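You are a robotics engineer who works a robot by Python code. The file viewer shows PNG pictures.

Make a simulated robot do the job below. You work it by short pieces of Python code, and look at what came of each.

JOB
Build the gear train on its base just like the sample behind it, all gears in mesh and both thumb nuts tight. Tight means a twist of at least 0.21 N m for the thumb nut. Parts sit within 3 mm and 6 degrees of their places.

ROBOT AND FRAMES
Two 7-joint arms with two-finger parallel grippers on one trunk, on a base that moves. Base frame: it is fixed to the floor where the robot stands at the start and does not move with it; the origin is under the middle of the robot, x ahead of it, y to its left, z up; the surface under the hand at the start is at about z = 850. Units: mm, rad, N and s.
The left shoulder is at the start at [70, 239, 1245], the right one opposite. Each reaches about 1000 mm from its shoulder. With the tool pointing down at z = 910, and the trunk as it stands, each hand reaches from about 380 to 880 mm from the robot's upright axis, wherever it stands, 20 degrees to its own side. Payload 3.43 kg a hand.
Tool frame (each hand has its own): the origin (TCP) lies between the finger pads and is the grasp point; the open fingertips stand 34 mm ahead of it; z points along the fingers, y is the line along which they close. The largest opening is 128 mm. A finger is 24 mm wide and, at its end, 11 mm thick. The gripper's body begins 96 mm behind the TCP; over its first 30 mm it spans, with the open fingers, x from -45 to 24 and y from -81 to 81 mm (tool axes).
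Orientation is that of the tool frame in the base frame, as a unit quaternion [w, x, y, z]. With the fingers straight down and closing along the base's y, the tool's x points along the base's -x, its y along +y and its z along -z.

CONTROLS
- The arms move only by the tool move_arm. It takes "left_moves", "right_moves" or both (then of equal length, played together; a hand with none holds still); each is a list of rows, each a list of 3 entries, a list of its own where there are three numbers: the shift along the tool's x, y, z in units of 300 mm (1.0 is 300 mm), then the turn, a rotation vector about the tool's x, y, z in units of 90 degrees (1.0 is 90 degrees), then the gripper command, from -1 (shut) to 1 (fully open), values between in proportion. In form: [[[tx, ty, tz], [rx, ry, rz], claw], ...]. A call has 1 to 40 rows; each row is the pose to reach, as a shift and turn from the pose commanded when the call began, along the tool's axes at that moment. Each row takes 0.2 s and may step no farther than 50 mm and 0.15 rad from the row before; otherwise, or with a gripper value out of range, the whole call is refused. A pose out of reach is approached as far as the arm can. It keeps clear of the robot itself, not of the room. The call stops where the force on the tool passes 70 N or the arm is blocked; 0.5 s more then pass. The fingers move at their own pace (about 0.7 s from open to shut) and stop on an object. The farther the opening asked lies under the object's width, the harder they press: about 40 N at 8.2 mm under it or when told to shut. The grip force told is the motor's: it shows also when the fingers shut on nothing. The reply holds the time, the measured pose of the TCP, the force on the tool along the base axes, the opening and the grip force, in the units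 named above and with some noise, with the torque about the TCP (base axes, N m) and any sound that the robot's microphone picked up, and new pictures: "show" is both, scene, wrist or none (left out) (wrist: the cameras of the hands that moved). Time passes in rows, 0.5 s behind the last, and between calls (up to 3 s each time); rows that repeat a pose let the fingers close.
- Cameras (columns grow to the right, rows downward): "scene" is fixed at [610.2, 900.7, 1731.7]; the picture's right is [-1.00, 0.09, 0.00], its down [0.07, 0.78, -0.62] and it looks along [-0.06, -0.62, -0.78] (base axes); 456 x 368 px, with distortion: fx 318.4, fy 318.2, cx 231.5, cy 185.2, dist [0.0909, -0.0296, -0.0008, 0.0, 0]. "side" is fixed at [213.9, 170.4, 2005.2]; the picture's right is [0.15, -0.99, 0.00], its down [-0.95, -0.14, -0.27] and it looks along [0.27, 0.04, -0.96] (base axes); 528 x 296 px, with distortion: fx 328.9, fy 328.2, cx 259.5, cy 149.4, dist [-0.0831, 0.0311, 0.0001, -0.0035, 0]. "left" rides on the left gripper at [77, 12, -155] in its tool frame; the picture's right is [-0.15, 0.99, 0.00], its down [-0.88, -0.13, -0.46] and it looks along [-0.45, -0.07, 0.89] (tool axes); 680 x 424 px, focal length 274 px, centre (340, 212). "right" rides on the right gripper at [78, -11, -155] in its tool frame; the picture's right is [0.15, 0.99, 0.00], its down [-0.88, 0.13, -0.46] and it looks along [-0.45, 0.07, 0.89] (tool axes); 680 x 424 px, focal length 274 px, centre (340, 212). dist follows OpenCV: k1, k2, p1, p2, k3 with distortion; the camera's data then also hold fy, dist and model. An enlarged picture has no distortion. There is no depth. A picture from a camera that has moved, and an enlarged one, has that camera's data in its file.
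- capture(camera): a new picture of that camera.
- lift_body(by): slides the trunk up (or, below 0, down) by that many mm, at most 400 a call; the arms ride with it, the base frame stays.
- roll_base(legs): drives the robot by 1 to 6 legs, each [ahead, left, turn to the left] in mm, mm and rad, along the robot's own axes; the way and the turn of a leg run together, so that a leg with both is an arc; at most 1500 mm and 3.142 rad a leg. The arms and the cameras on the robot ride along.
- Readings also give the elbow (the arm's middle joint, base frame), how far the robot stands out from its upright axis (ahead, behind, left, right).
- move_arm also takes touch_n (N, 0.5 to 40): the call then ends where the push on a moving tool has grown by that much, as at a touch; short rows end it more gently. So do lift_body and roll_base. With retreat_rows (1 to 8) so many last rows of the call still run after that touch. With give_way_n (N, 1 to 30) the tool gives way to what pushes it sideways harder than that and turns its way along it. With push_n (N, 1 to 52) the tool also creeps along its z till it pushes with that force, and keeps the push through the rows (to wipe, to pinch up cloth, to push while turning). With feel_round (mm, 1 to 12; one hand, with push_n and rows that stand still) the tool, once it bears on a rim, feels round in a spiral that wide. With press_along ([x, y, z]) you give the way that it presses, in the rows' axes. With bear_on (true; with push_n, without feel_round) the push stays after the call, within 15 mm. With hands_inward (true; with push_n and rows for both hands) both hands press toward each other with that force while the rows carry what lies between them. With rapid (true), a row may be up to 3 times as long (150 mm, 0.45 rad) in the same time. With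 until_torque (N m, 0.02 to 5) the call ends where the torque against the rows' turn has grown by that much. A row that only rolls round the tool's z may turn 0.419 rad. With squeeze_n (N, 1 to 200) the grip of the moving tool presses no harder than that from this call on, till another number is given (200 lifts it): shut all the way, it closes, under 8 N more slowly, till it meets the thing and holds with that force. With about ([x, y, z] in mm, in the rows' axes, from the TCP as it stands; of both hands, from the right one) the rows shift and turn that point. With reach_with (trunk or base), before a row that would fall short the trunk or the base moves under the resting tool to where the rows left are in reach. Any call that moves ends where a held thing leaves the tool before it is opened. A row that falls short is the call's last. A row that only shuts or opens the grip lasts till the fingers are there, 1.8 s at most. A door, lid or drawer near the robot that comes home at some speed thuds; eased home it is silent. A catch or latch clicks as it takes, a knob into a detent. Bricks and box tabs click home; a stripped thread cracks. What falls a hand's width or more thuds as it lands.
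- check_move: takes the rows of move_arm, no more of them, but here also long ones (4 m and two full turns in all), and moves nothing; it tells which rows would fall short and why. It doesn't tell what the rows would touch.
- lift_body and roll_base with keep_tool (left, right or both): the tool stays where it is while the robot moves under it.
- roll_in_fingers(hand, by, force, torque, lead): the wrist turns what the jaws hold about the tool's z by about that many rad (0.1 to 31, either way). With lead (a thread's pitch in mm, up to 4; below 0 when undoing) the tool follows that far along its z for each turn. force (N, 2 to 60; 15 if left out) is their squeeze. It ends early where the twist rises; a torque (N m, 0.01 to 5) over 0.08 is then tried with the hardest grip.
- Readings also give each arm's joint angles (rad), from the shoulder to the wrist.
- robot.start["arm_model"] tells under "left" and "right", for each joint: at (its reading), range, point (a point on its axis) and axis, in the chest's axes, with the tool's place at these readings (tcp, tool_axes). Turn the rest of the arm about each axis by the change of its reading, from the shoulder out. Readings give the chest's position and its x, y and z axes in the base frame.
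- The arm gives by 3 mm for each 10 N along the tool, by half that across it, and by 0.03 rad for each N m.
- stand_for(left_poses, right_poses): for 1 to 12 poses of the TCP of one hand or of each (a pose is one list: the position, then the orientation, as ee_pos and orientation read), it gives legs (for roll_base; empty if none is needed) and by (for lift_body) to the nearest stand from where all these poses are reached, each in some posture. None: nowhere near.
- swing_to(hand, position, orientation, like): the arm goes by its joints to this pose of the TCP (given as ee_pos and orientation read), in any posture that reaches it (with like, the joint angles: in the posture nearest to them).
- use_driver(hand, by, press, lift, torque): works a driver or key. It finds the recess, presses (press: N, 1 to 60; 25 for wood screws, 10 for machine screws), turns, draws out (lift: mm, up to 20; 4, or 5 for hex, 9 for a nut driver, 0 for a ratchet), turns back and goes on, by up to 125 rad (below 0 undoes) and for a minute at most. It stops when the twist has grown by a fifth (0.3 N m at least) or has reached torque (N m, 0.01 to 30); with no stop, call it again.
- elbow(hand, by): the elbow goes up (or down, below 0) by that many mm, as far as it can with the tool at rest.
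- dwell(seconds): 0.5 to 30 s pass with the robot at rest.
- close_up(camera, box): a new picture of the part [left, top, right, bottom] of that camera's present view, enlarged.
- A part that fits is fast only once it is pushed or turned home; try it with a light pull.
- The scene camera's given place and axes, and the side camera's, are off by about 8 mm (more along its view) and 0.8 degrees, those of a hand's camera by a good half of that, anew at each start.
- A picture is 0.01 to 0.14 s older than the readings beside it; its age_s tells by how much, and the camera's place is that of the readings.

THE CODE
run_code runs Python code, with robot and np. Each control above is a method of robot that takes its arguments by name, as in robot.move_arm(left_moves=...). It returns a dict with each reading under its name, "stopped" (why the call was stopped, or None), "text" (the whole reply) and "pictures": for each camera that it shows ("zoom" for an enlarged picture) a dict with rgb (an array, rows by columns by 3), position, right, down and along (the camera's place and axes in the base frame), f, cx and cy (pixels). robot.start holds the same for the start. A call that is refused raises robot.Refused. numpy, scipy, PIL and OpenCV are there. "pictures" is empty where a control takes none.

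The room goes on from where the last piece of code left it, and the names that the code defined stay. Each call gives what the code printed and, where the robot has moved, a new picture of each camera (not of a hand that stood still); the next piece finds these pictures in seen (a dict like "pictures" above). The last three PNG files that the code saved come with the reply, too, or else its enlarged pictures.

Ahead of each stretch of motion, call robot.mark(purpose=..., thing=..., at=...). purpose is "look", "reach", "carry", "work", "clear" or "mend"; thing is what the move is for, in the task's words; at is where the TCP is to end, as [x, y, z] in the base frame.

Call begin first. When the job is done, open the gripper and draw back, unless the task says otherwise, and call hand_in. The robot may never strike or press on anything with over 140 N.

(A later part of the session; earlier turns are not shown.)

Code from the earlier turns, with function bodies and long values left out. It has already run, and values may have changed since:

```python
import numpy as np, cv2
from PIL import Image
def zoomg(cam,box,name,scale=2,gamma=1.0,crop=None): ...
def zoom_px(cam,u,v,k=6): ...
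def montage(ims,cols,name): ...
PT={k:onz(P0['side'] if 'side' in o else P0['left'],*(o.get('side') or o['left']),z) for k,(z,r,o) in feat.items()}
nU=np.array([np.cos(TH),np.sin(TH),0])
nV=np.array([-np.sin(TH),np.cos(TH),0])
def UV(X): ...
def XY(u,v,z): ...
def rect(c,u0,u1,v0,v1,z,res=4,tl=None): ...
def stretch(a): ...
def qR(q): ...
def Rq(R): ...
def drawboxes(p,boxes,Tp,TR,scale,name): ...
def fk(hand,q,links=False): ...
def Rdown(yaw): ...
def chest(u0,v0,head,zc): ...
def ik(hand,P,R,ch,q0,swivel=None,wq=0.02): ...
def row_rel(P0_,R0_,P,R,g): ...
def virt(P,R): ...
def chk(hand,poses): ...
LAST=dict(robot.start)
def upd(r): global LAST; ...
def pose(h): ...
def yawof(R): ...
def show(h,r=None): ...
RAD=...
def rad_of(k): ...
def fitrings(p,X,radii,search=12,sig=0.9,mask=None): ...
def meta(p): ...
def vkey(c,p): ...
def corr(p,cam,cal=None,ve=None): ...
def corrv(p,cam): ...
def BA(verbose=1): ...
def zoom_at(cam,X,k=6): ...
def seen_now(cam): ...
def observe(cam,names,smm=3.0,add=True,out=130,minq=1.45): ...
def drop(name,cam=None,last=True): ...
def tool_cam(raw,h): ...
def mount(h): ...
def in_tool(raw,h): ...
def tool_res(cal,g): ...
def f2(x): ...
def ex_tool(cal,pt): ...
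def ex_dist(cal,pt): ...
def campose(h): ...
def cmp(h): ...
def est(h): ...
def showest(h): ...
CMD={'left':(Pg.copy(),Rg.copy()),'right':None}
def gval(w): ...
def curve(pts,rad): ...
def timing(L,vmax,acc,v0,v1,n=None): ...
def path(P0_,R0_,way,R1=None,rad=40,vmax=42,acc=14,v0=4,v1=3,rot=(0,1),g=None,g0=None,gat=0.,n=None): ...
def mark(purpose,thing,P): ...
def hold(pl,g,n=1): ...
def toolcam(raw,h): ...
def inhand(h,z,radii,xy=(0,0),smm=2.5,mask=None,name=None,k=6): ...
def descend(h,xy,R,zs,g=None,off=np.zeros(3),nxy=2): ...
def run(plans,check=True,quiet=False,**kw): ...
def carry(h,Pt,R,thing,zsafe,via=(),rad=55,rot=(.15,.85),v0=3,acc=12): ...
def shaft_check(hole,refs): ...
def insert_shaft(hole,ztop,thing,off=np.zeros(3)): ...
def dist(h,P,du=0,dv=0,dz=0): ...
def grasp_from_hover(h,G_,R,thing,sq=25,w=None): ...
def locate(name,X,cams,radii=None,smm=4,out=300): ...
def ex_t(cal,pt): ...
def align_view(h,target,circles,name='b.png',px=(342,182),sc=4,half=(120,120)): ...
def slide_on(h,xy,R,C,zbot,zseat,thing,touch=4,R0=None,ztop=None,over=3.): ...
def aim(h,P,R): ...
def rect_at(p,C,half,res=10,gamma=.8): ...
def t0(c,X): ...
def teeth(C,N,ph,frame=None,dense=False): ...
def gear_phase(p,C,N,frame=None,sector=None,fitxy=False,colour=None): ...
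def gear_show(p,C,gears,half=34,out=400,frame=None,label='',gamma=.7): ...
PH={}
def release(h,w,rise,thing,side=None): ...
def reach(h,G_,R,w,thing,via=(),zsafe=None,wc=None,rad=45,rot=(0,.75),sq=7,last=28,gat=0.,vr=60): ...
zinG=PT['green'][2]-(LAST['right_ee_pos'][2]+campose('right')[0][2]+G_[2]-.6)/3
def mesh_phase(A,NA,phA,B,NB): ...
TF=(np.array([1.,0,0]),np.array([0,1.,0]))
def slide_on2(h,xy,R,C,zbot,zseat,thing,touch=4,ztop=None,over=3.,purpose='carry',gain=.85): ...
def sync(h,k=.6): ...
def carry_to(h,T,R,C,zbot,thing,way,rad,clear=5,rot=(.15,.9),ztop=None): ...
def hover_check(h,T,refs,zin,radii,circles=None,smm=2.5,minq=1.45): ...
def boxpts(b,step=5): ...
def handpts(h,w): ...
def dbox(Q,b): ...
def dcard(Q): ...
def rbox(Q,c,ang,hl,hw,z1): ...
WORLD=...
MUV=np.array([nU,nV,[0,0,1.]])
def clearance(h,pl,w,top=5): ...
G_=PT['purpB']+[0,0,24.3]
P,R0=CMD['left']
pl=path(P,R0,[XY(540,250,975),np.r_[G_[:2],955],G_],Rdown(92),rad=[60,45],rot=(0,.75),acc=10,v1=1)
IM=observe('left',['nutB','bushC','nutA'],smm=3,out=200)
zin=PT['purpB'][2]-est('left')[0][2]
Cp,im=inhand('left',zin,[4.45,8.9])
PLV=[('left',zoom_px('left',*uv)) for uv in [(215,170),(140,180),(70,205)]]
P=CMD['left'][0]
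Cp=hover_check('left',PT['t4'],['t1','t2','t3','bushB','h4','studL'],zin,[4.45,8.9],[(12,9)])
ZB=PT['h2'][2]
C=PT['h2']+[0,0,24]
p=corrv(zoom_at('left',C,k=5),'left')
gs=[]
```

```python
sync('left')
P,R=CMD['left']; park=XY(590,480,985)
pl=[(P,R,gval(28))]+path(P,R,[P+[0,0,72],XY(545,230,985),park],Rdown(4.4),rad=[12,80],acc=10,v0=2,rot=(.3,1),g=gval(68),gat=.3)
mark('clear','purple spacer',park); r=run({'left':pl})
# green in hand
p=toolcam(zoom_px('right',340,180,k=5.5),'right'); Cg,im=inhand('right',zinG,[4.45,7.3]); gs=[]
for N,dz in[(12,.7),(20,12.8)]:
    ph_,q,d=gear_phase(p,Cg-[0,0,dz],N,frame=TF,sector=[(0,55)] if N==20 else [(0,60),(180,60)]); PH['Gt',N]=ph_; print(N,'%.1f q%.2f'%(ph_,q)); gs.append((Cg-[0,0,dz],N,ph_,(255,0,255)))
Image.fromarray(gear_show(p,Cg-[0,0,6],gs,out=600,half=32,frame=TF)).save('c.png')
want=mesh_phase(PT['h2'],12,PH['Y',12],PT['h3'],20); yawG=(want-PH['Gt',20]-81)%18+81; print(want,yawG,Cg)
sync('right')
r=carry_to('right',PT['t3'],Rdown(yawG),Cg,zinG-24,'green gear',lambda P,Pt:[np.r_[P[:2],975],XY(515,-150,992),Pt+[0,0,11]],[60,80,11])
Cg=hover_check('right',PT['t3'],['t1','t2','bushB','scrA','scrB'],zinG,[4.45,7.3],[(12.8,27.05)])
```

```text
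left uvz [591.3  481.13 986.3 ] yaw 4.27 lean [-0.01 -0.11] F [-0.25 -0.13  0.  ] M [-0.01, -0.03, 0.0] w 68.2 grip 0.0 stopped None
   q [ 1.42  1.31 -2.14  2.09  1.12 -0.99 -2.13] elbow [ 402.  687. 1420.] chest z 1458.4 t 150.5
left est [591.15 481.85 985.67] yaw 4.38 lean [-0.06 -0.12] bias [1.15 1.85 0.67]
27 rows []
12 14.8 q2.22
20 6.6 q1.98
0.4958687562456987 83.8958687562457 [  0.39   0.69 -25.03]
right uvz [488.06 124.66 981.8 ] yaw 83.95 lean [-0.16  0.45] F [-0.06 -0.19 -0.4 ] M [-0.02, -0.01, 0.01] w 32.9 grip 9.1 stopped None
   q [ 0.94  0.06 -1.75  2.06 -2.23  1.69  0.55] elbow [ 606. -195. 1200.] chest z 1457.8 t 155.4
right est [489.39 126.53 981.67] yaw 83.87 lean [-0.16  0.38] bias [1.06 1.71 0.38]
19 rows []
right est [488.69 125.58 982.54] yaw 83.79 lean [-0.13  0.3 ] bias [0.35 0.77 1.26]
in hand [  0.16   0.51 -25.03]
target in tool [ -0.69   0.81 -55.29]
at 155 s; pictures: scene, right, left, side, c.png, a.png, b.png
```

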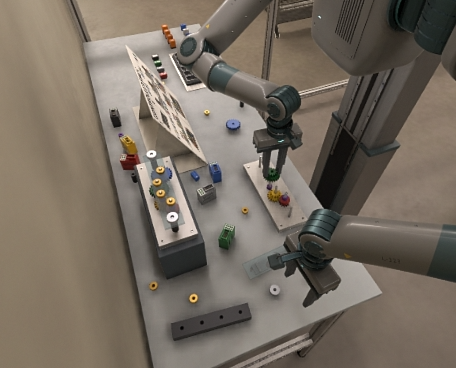

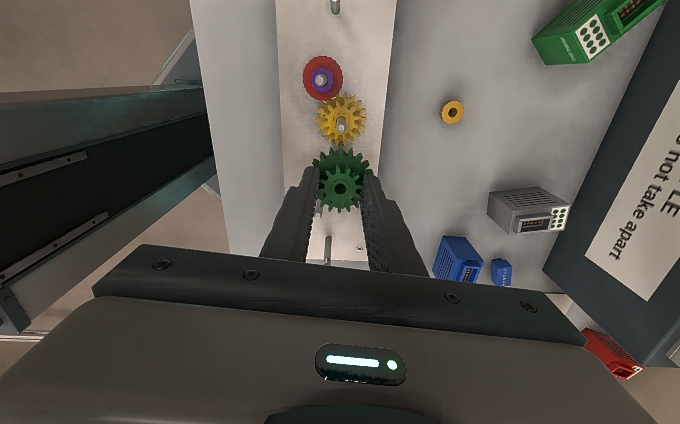

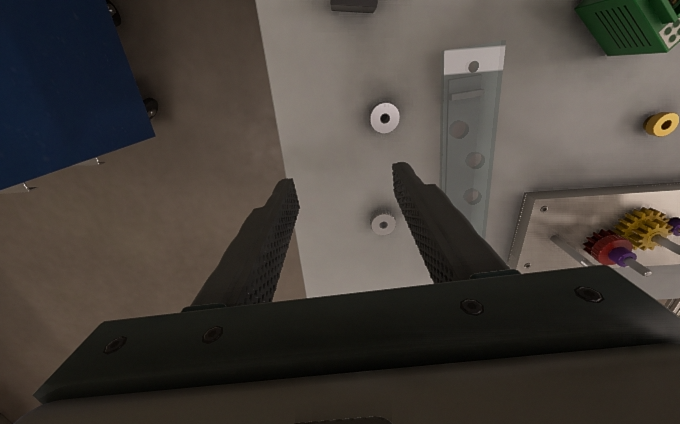

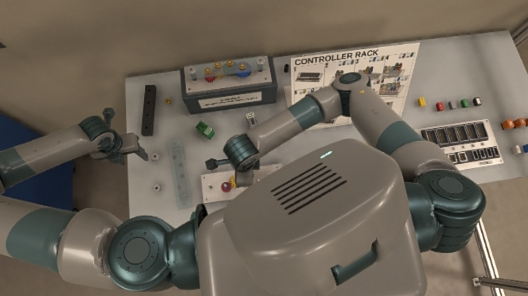

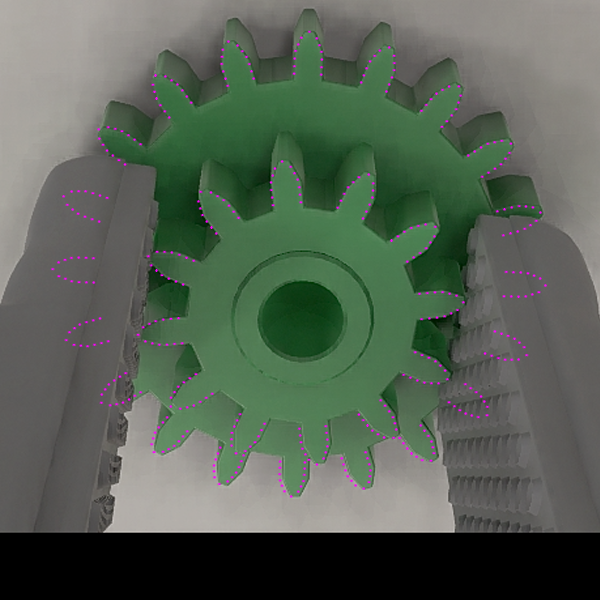

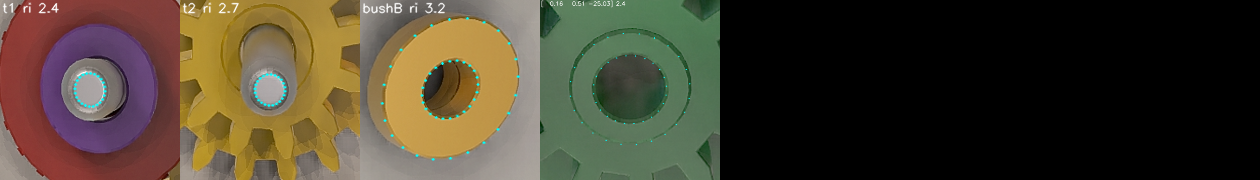

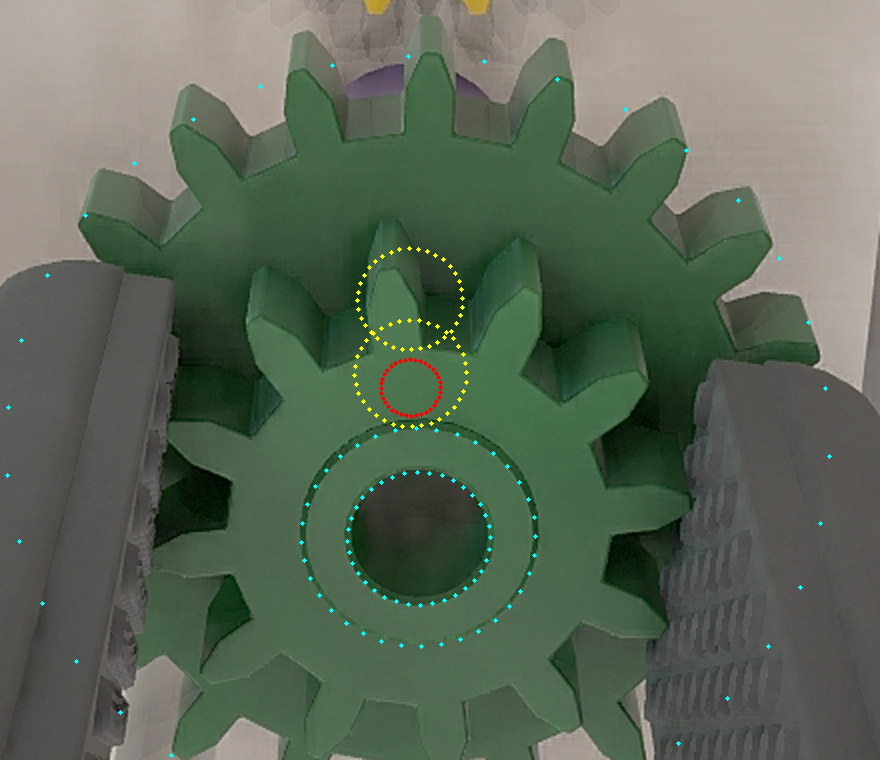

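```python
def slide_on2(h,xy,R,C,zbot,zseat,thing,touch=4,ztop=None,over=3.,purpose='carry',gain=.85):
    Pe,Re=est(h); z0=Pe[2]; ze=zseat-zbot; zt=(ztop or PT['h2'][2]+57.3)-zbot
    Rn=R@CMD[h][1].T@Re
    cur=Pe+Rn@np.array([C[0],-C[1],-zbot]); d=np.r_[xy[:2]-cur[:2],0]; print('side error',UV(d)[:2])
    zs=[z0-max(0,z0-zt-1)*.3,z0-max(0,z0-zt-1)*.65,min(z0,zt+1),zt-.5,zt-2.5]; z=zt-2.5
    while z-ze>8: z-=5; zs.append(z)
    zs+=[ze+2,ze+.5]+list(np.arange(ze-.7,ze-over-.1,-1.15))
    pl=[(CMD[h][0]+d*gain+[0,0,z-z0],R,None) for z in zs]
    mark(purpose,thing,np.r_[xy[:2],ze]); r=run({h:pl},touch_n=touch)
    z=(LAST[h+'_ee_pos'][2]+campose(h)[0][2])/2; print('seat error %.1f'%(z-ze)); return z-ze
PLV+=[('left',zoom_px('left',*uv)) for uv in [(473,75),(468,130),(468,185)]]
_=observe('left',['nutA','nutB','bushB','scrA'],smm=3); BA(0)
C=PT['h2']+[0,0,24]; p=corrv(zoom_at('right',C,k=5),'right')
phY,q,d=gear_phase(p,C-[0,0,.7],12,fitxy=True); print('yellow',phY,q,UV(np.r_[d,0]))
p=toolcam(zoom_px('right',340,180,k=5.5),'right'); phG,q,d=gear_phase(p,Cg-[0,0,12.8],20,frame=TF,sector=[(0,55)]); print('green',phG,q)
want=mesh_phase(PT['h2'],12,phY,PT['h3'],20); have=(phG+yawof(est('right')[1]))%18; dy=(want-have+9)%18-9; print(want,have,dy)
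if abs(dy)<3:
    ZB=PT['h2'][2]
    e=slide_on2('right',PT['t3'],Rdown(yawG+dy),Cg,zinG-24,ZB+12,'green gear')
```

```text
yellow 14.240063911597364 1.2240384024023219 [-0.59 -0.11  0.  ]
green 7.0 2.0750648035436834
0.4010230100500536 0.7891422998760476 -0.388119289825994
side error [-0.35 -0.74]
right uvz [488.   125.52 931.  ] yaw 83.38 lean [-0.22  0.13] F [ 0.78 -1.59  0.  ] M [-0.02, -0.03, 0.03] w 32.9 grip 9.6 stopped stopped in row 17 (right hand): the force on the tool changed by as much as was asked; the commanded pose now lies on the row's line, as far along as the tool got
   q [ 0.88  0.07 -1.81  1.96 -2.31  1.6   0.5 ] elbow [ 590. -198. 1178.] chest z 1457.7 t 159.6
right est [487.49 125.26 931.08] yaw 83.34 lean [-0.2   0.08] bias [-0.55  1.07  0.04]
17 rows []
seat error 0.6
at 160 s; pictures: scene, right, side, 629_zoom.png, 630_zoom.png, 631_zoom.png
```

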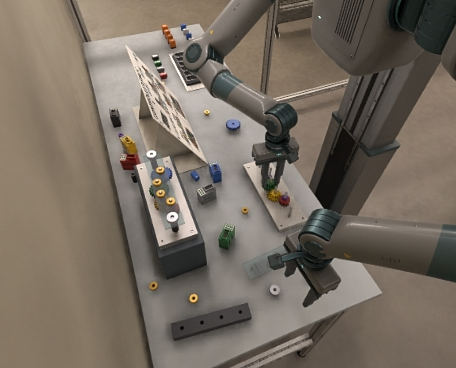

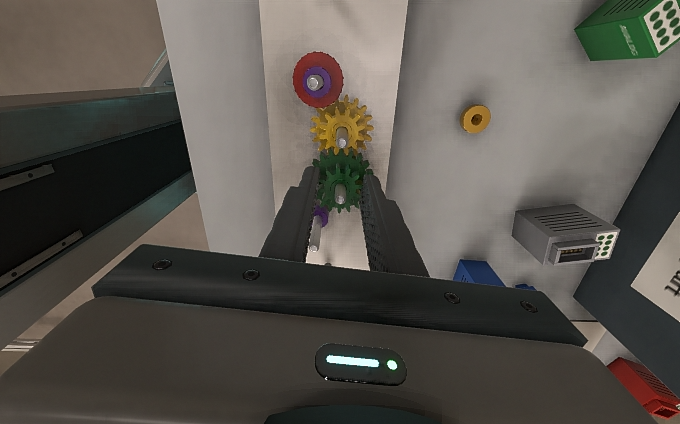

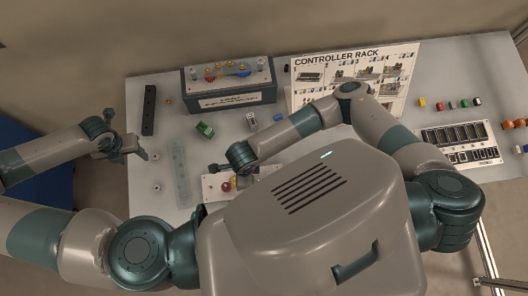

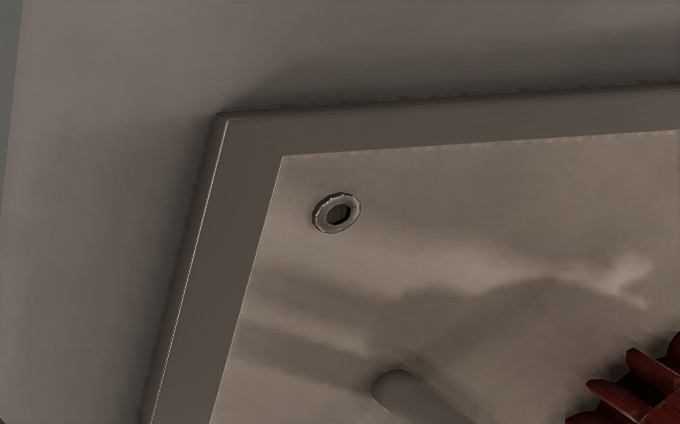

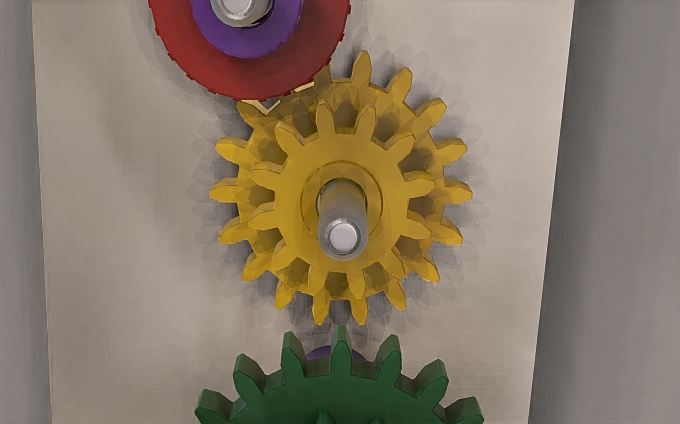

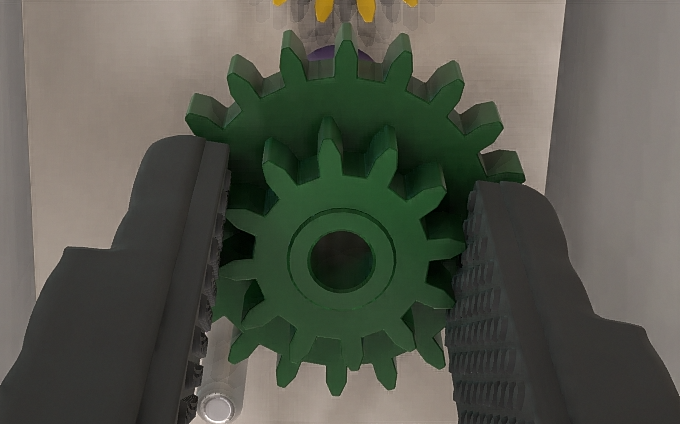

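```python
zq=zoomg('right',[284,115,398,200],'b.png',1.5,.6)
sync('right',.4)
release('right',44,42,'green gear')
G_=PT['blue']+[0,0,23]
r=reach('right',G_,Rdown(83.2),74,'blue gear',via=[XY(490,0,975)],zsafe=965,wc=55,sq=7.5,last=25)
IM=observe('right',['scrC','scrD','studR','tubeA','bushA'],smm=3,out=200); BA(0); showest('right')
zinB=PT['blue'][2]-est('right')[0][2]
Cb,im=inhand('right',zinB,[4.45,7.3]); print(Cb); IM.append(cv2.resize(im,(200,200)))
p=toolcam(zoom_px('right',340,186,k=5),'right'); phB,q,d=gear_phase(p,Cb-[0,0,.7],22,frame=TF,sector=[(0,55),(180,55)]); print('blue',phB,q)
IM.append(gear_show(p,Cb,[(Cb-[0,0,.7],22,phB,(255,0,255))],out=200,frame=TF))
C=PT['h3']+[0,0,36]; p=corr(zoom_at('side',C),'side'); phg,q,d=gear_phase(p,C-[0,0,.7],12); print('green small',phg,q); IM.append(gear_show(p,C,[(C-[0,0,.7],12,phg,(255,0,255))],out=200))
montage(IM,7,'a.png')
```

```text
5 rows []
right uvz [ 483.43 -215.7   895.3 ] yaw 83.06 lean [-0.16  0.03] F [-0.43 -0.39  0.5 ] M [-0.02, -0.03, 0.02] w 58.4 grip 11.0 stopped None
   q [ 0.88  0.93 -1.94  2.27 -2.54  1.23  0.15] elbow [ 473. -524. 1270.] chest z 1457.3 t 166.0
right est [ 483.87 -215.98  893.98] yaw 82.94 lean [-0.32  0.01] bias [ 0.76  1.63 -2.01]
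17 rows []
right est [ 483.87 -215.98  893.98] yaw 82.94 lean [-0.32  0.01] bias [ 0.76  1.63 -2.01]
[ -1.62   0.4  -20.99]
blue 0.2 2.686680300617541
green small 7.4 1.3001389711915943
at 166 s; pictures: scene, right, side, b.png, a.png
```

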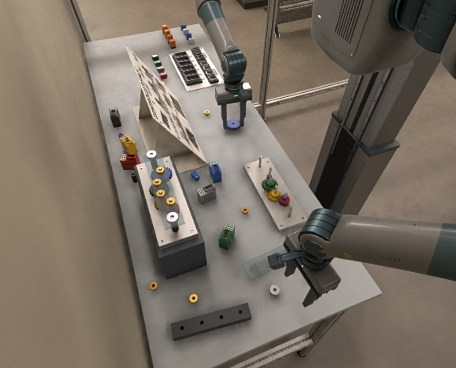

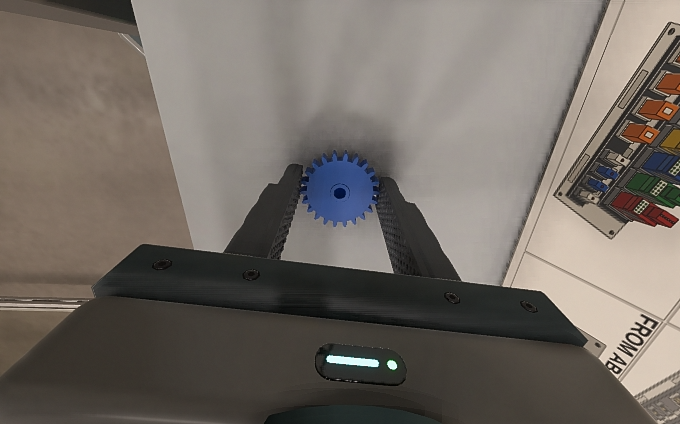

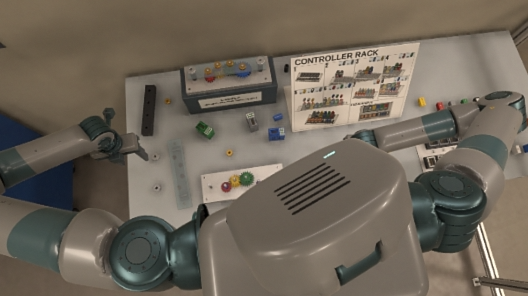

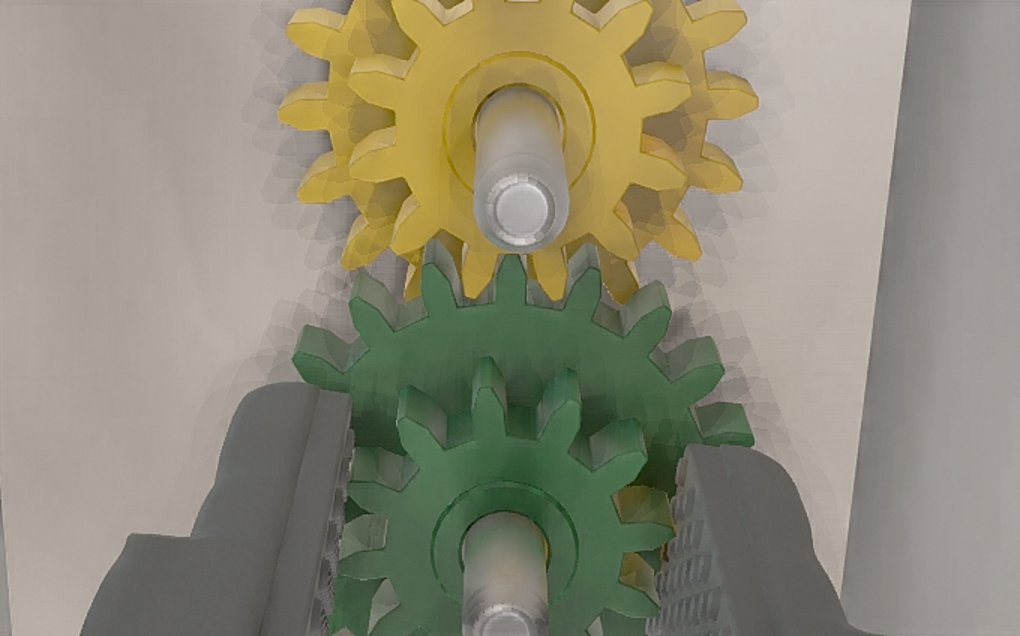

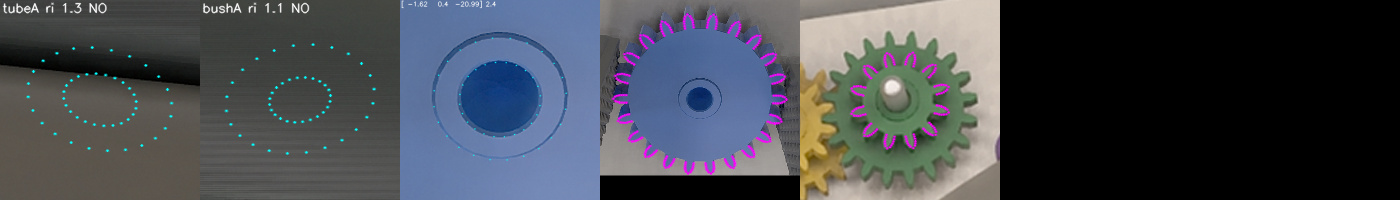

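```python
zinB=-21.8; Cb,im=inhand('right',zinB,[4.45,7.3]); print(Cb)
want=mesh_phase(PT['h3'],12,7.9,PT['h4'],22); pb=360/22; yawB=(want-phB-73)%pb+73; print(want,yawB)
sync('right',.5)
r=carry_to('right',PT['t4'],Rdown(yawB),Cb,zinB-24,'blue gear',lambda P,Pt:[np.r_[P[:2],985],XY(480,-20,990),Pt+[0,0,11]],[60,40,11])
Cb=hover_check('right',PT['t4'],['t2','t3','bushB','scrC','scrD','studR'],zinB,[4.45,7.3],[(.7,29.55)])
C=PT['h3']+[0,0,36]; p=corrv(zoom_at('right',C,k=5),'right')
phg,q,d=gear_phase(p,C-[0,0,.7],12,fitxy=True); print('green',phg,q,UV(np.r_[d,0]))
Image.fromarray(gear_show(p,C,[(C-[0,0,.7]+np.r_[d,0],12,phg,(255,0,255))],out=600)).save('c.png')
p=toolcam(zoom_px('right',340,186,k=5),'right'); phB,q,d=gear_phase(p,Cb-[0,0,.7],22,frame=TF,sector=[(0,55),(180,55)]); print('blue',phB,q)
want=mesh_phase(PT['h3'],12,phg,PT['h4'],22); have=(phB+yawof(est('right')[1]))%pb; dy=(want-have+pb/2)%pb-pb/2; print(want,have,dy)
```

```text
[ -1.95   0.32 -21.8 ]
5.994361468150952 87.61254328633277
right uvz [469.47  87.53 977.  ] yaw 87.53 lean [-0.23  0.12] F [-0.02 -0.41  0.2 ] M [-0.04, 0.02, 0.01] w 57.9 grip 9.4 stopped None
   q [ 0.93  0.13 -1.79  2.16 -2.26  1.69  0.53] elbow [ 603. -224. 1194.] chest z 1455.6 t 169.1
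right est [469.51  88.39 977.65] yaw 87.52 lean [-0.22 -0.06] bias [-0.67 -0.21 -0.37]
13 rows []
right est [469.95  88.25 977.45] yaw 87.57 lean [-0.19  0.  ] bias [-0.23 -0.35 -0.57]
in hand [ -1.91   0.48 -21.8 ]
target in tool [ -1.59  -0.06 -50.23]
green 8.323502024490585 1.2023011197123477 [-0.04  0.72  0.  ]
blue 0.2 2.651097338891532
5.785343497509611 5.955856397007988 -0.17051289949837667
at 169 s; pictures: scene, right, side, a.png, b.png, c.png
```

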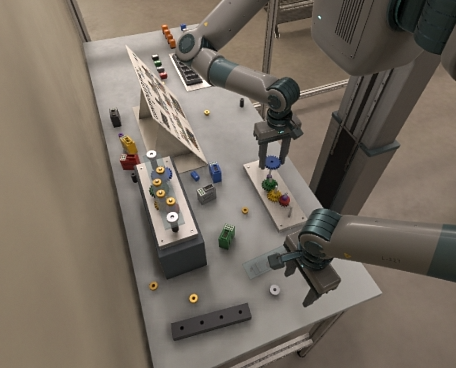

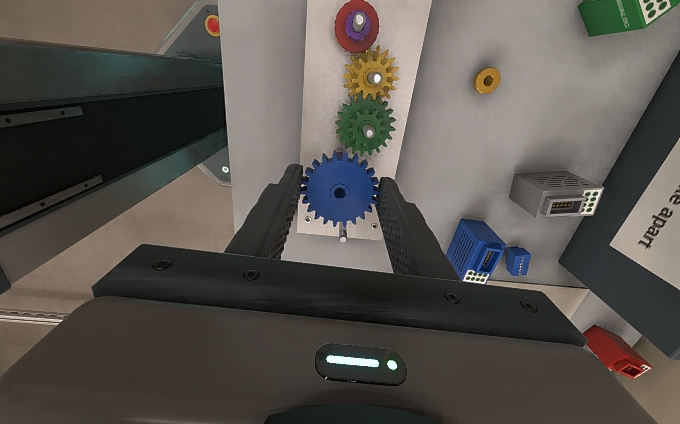

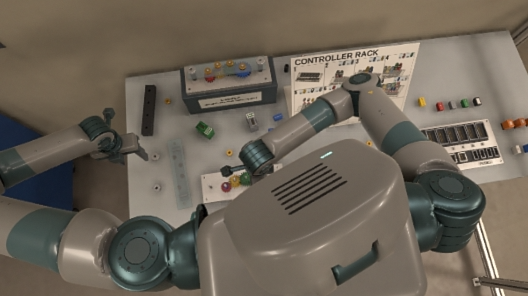

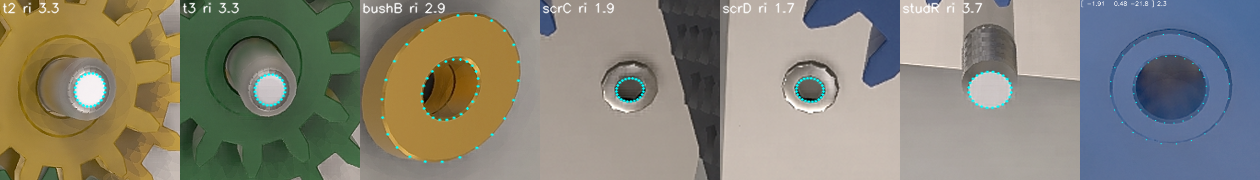

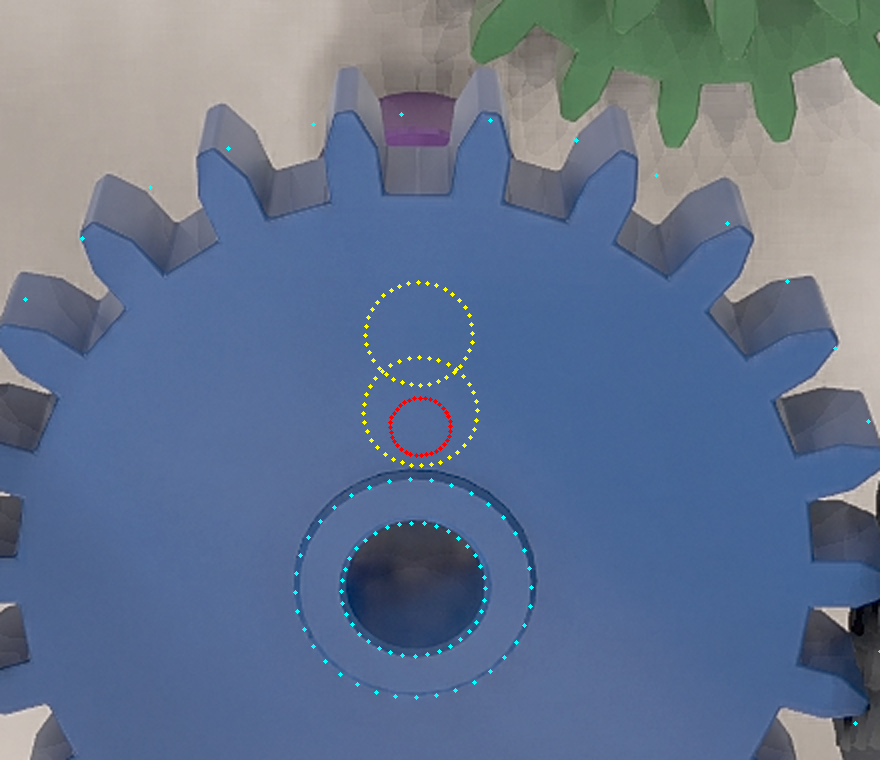

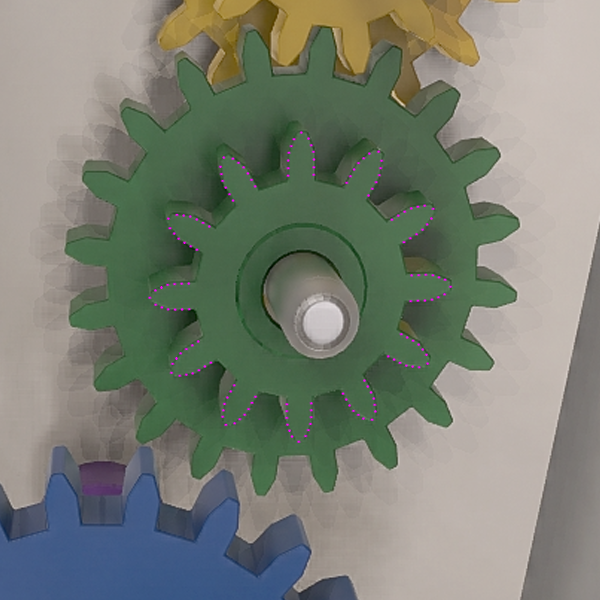

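```python
ZB=PT['h2'][2]
e=slide_on2('right',PT['t4']-.15*nU,Rdown(yawB+dy),Cb,zinB-24,ZB+12,'blue gear')
zq=zoomg('right',[270,105,410,215],'b.png',1.5,.6)
```

```text
side error [0.4 0.3]
right uvz [471.57  89.3  927.2 ] yaw 87.12 lean [-0.35 -0.1 ] F [-0.69 -0.21  1.2 ] M [-0.02, 0.0, -0.05] w 57.9 grip 9.5 stopped None
   q [ 0.87  0.14 -1.85  2.06 -2.34  1.6   0.48] elbow [ 588. -233. 1177.] chest z 1455.6 t 172.8
right est [471.45  89.31 926.03] yaw 87.09 lean [-0.4  -0.06] bias [0.93 0.46 1.2 ]
17 rows []
seat error -0.6
at 173 s; pictures: scene, right, side, b.png
```

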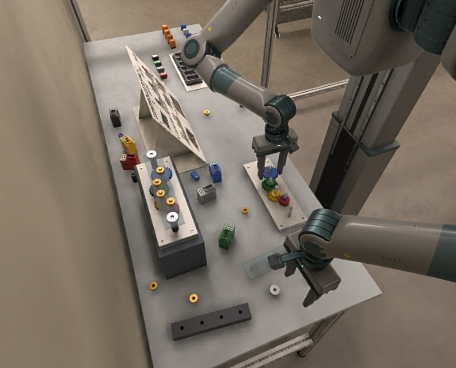

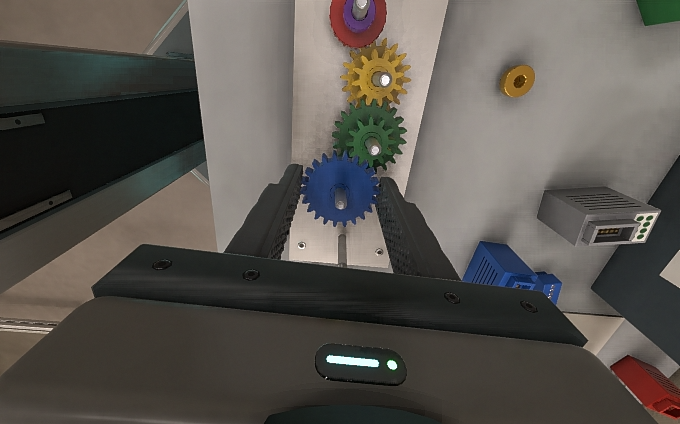

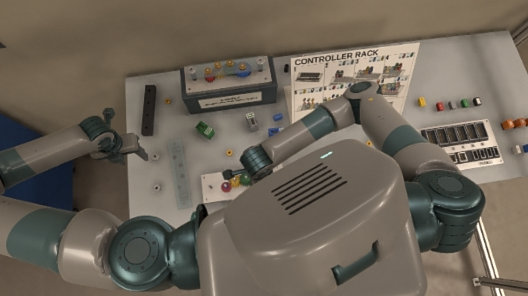

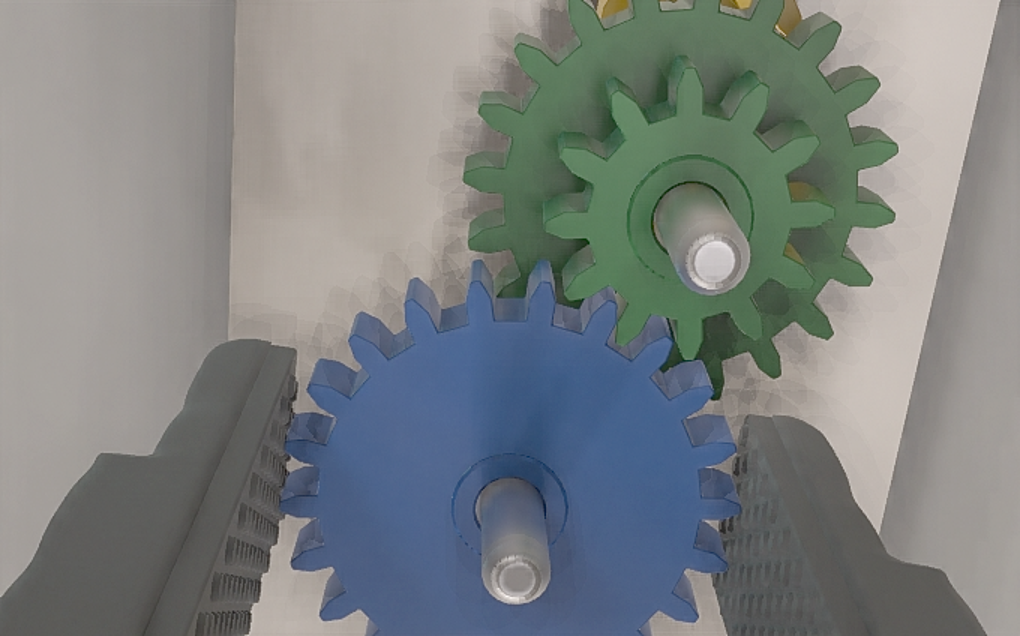

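```python
IM=observe('right',['bushB','scrC','scrD','t2','t3'],smm=3,out=200); BA(0); showest('right')
Pe,Re=est('right'); C_,im=inhand('right',zinB,[4.45,7.3]); print(C_)
sync('right',.5)
release('right',70,42,'blue gear')
G_=PT['tubeA']+[0,0,18]
r=reach('right',G_,Rdown(90),30,'black tube',via=[XY(485,-150,968)],zsafe=955,wc=14.5,sq=7,last=28,gat=.2)
IM=observe('right',['bushA'],smm=3,out=200); BA(0); showest('right')
zinT=PT['tubeA'][2]-(2*est('right')[0][2]+LAST['right_ee_pos'][2])/3
Ct,im=inhand('right',zinT,[4.5,8.9]); print(Ct); IM.append(cv2.resize(im,(200,200)))
RAD['hub']=[7.3]
for k,hh in (('h4',36),('h3',36),('h2',24)):
    Cs,ims=locate('hub',PT[k]+[0,0,hh],['scene'],smm=2,out=200); IM+=ims; print(k,UV(PT[k]+[0,0,hh]))
montage(IM,7,'a.png')
z=zoom_at('scene',PT['h3']+[0,0,20]); Image.fromarray(z['rgb']).resize((1140,932),Image.BICUBIC).save('b.png')
```

```text
right est [471.22  88.68 926.43] yaw 87.12 lean [-0.35 -0.  ] bias [ 0.7  -0.17  1.61]
[ -1.6    0.25 -21.8 ]
5 rows []
right uvz [ 397.41 -333.43  902.4 ] yaw 90.07 lean [-0.16  0.02] F [-0.16  0.15 -0.6 ] M [0.01, 0.01, 0.01] w 16.8 grip 8.5 stopped None
   q [ 0.83  1.28 -2.08  2.34 -2.74  1.01 -0.07] elbow [ 361. -602. 1340.] chest z 1456.6 t 180.8
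right est [ 397.65 -331.67  902.19] yaw 89.95 lean [-0.21  0.12] bias [-0.28 -0.16 -1.94]
19 rows []
right est [ 397.73 -332.29  902.49] yaw 89.90 lean [-0.19  0.11] bias [-0.2  -0.79 -1.65]
[  1.83   0.69 -16.3 ]
   hub scene [471.29  89.29 905.49] q 1.3
h4 [469.87  86.74 905.49]
   hub scene [489.26 127.76 905.57] q 1.3
h3 [487.86 125.23 905.57]
   hub scene [488.84 166.2  893.52] q 1.2
h2 [487.89 165.21 893.52]
at 181 s; pictures: scene, right, side, a.png, b.png
```

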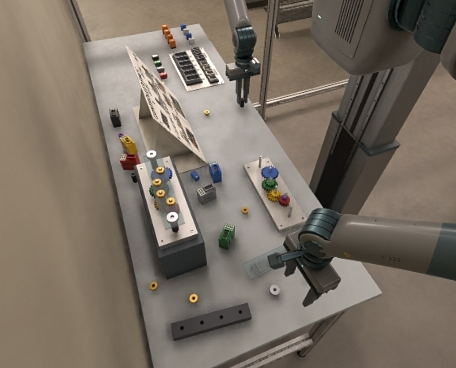

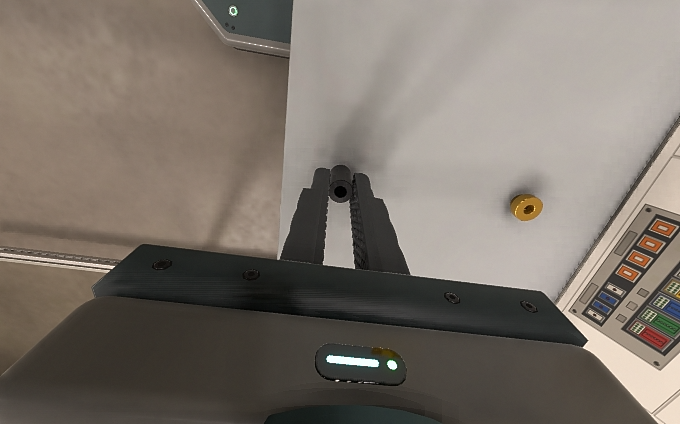

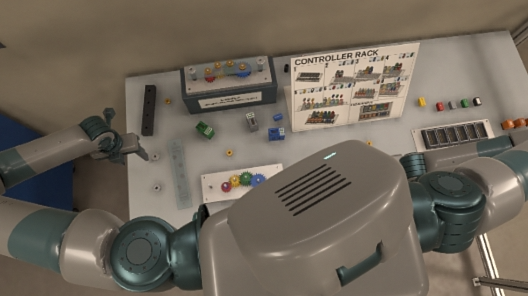

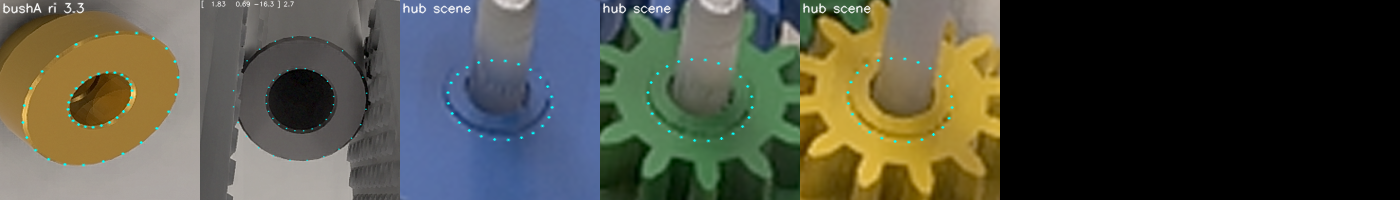

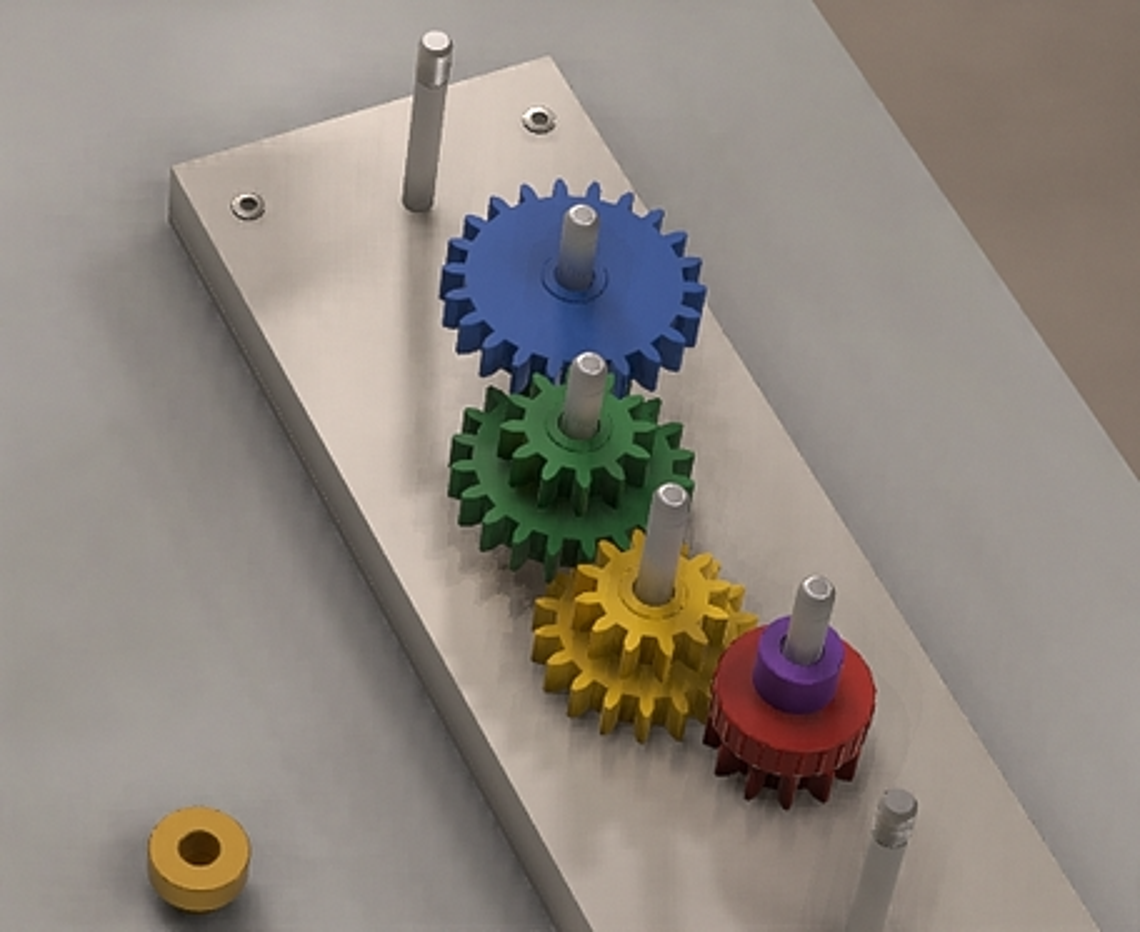

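```python
sync('right',.6)
r=carry_to('right',PT['studR'],Rdown(90),Ct,zinT-37,'black tube',lambda P,Pt:[np.r_[P[:2],935],XY(495,-200,965),XY(482,-20,993),Pt+[0,0,9]],[30,80,25,9])
Ct=hover_check('right',PT['studR'],['t2','t3','t4','bushB','scrC','scrD'],zinT,[4.5,8.9],[(37,9)])
```

```text
right uvz [478.76  24.86 984.  ] yaw 90.07 lean [0. 0.] F [ 0.1  -0.03  0.1 ] M [0.01, -0.03, -0.02] w 16.8 grip 8.1 stopped None
   q [ 0.95  0.29 -1.79  2.28 -2.28  1.68  0.45] elbow [ 602. -291. 1205.] chest z 1456.8 t 184.0
right est [479.48  25.11 984.59] yaw 89.94 lean [-0.15  0.06] bias [-0.15 -0.46  0.98]
14 rows []
right est [479.45  25.15 984.67] yaw 89.98 lean [-0.04  0.14] bias [-0.18 -0.42  1.06]
in hand [  1.83   0.45 -16.3 ]
target in tool [  2.1    0.47 -59.37]
at 184 s; pictures: scene, right, side, a.png, b.png
```

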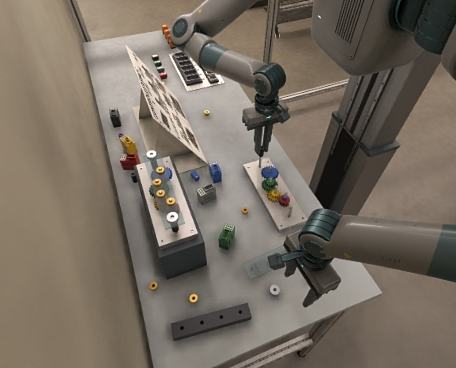

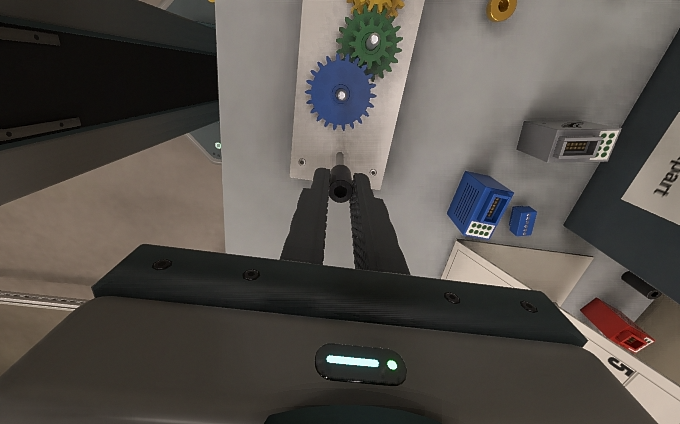

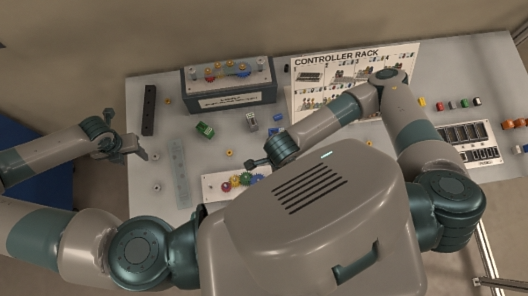

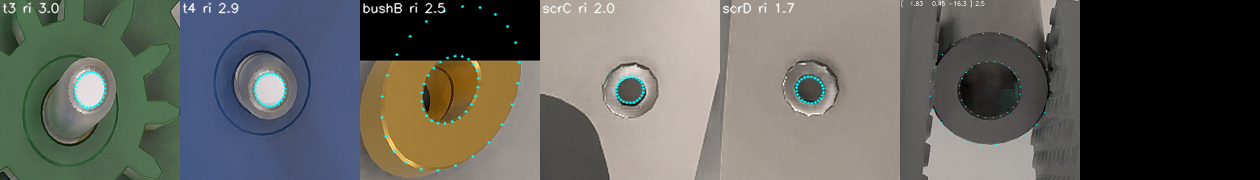

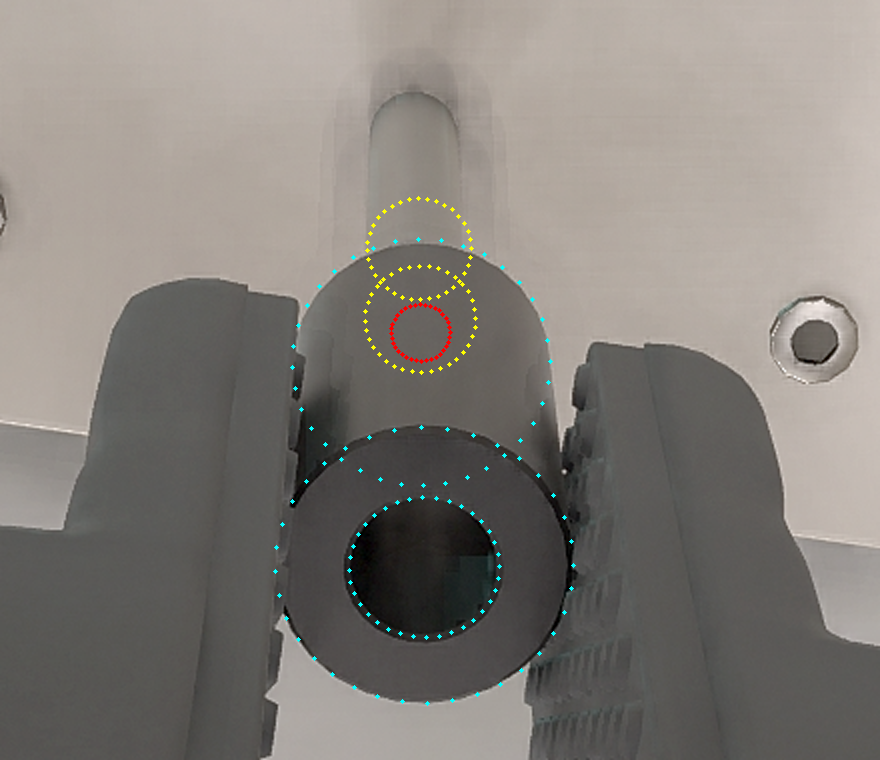

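```python
IM=observe('right',['tubeB'],smm=4,out=300); BA(0); print(UV(PT['tubeB']))
zb_=zoomg('right',[520,235,680,365],'b.png',1.8,.6); zb_=corrv(zb_,'right'); montage(IM,2,'a.png')
ZB=PT['h2'][2]
e=slide_on2('right',PT['studR'],Rdown(90),Ct,zinT-37,ZB,'black tube',ztop=PT['studR'][2],over=3.5)
```

```text
[901.39 -85.46 886.5 ]
side error [-0.09  0.29]
right uvz [479.21  25.35 978.1 ] yaw 90.07 lean [-0.14  0.18] F [-0.62 -0.34 -0.5 ] M [-0.02, -0.01, -0.02] w 16.8 grip 8.2 stopped stopped in row 6 (right hand): the force on the tool changed by as much as was asked; the commanded pose now lies on the row's line, as far along as the tool got
   q [ 0.94  0.29 -1.8   2.27 -2.29  1.67  0.44] elbow [ 597. -289. 1204.] chest z 1456.8 t 185.7
right est [479.84  25.14 978.56] yaw 89.98 lean [-0.11  0.09] bias [ 0.3  -0.68  0.23]
20 rows []
seat error 55.4
at 186 s; pictures: scene, right, side, b.png, a.png
```

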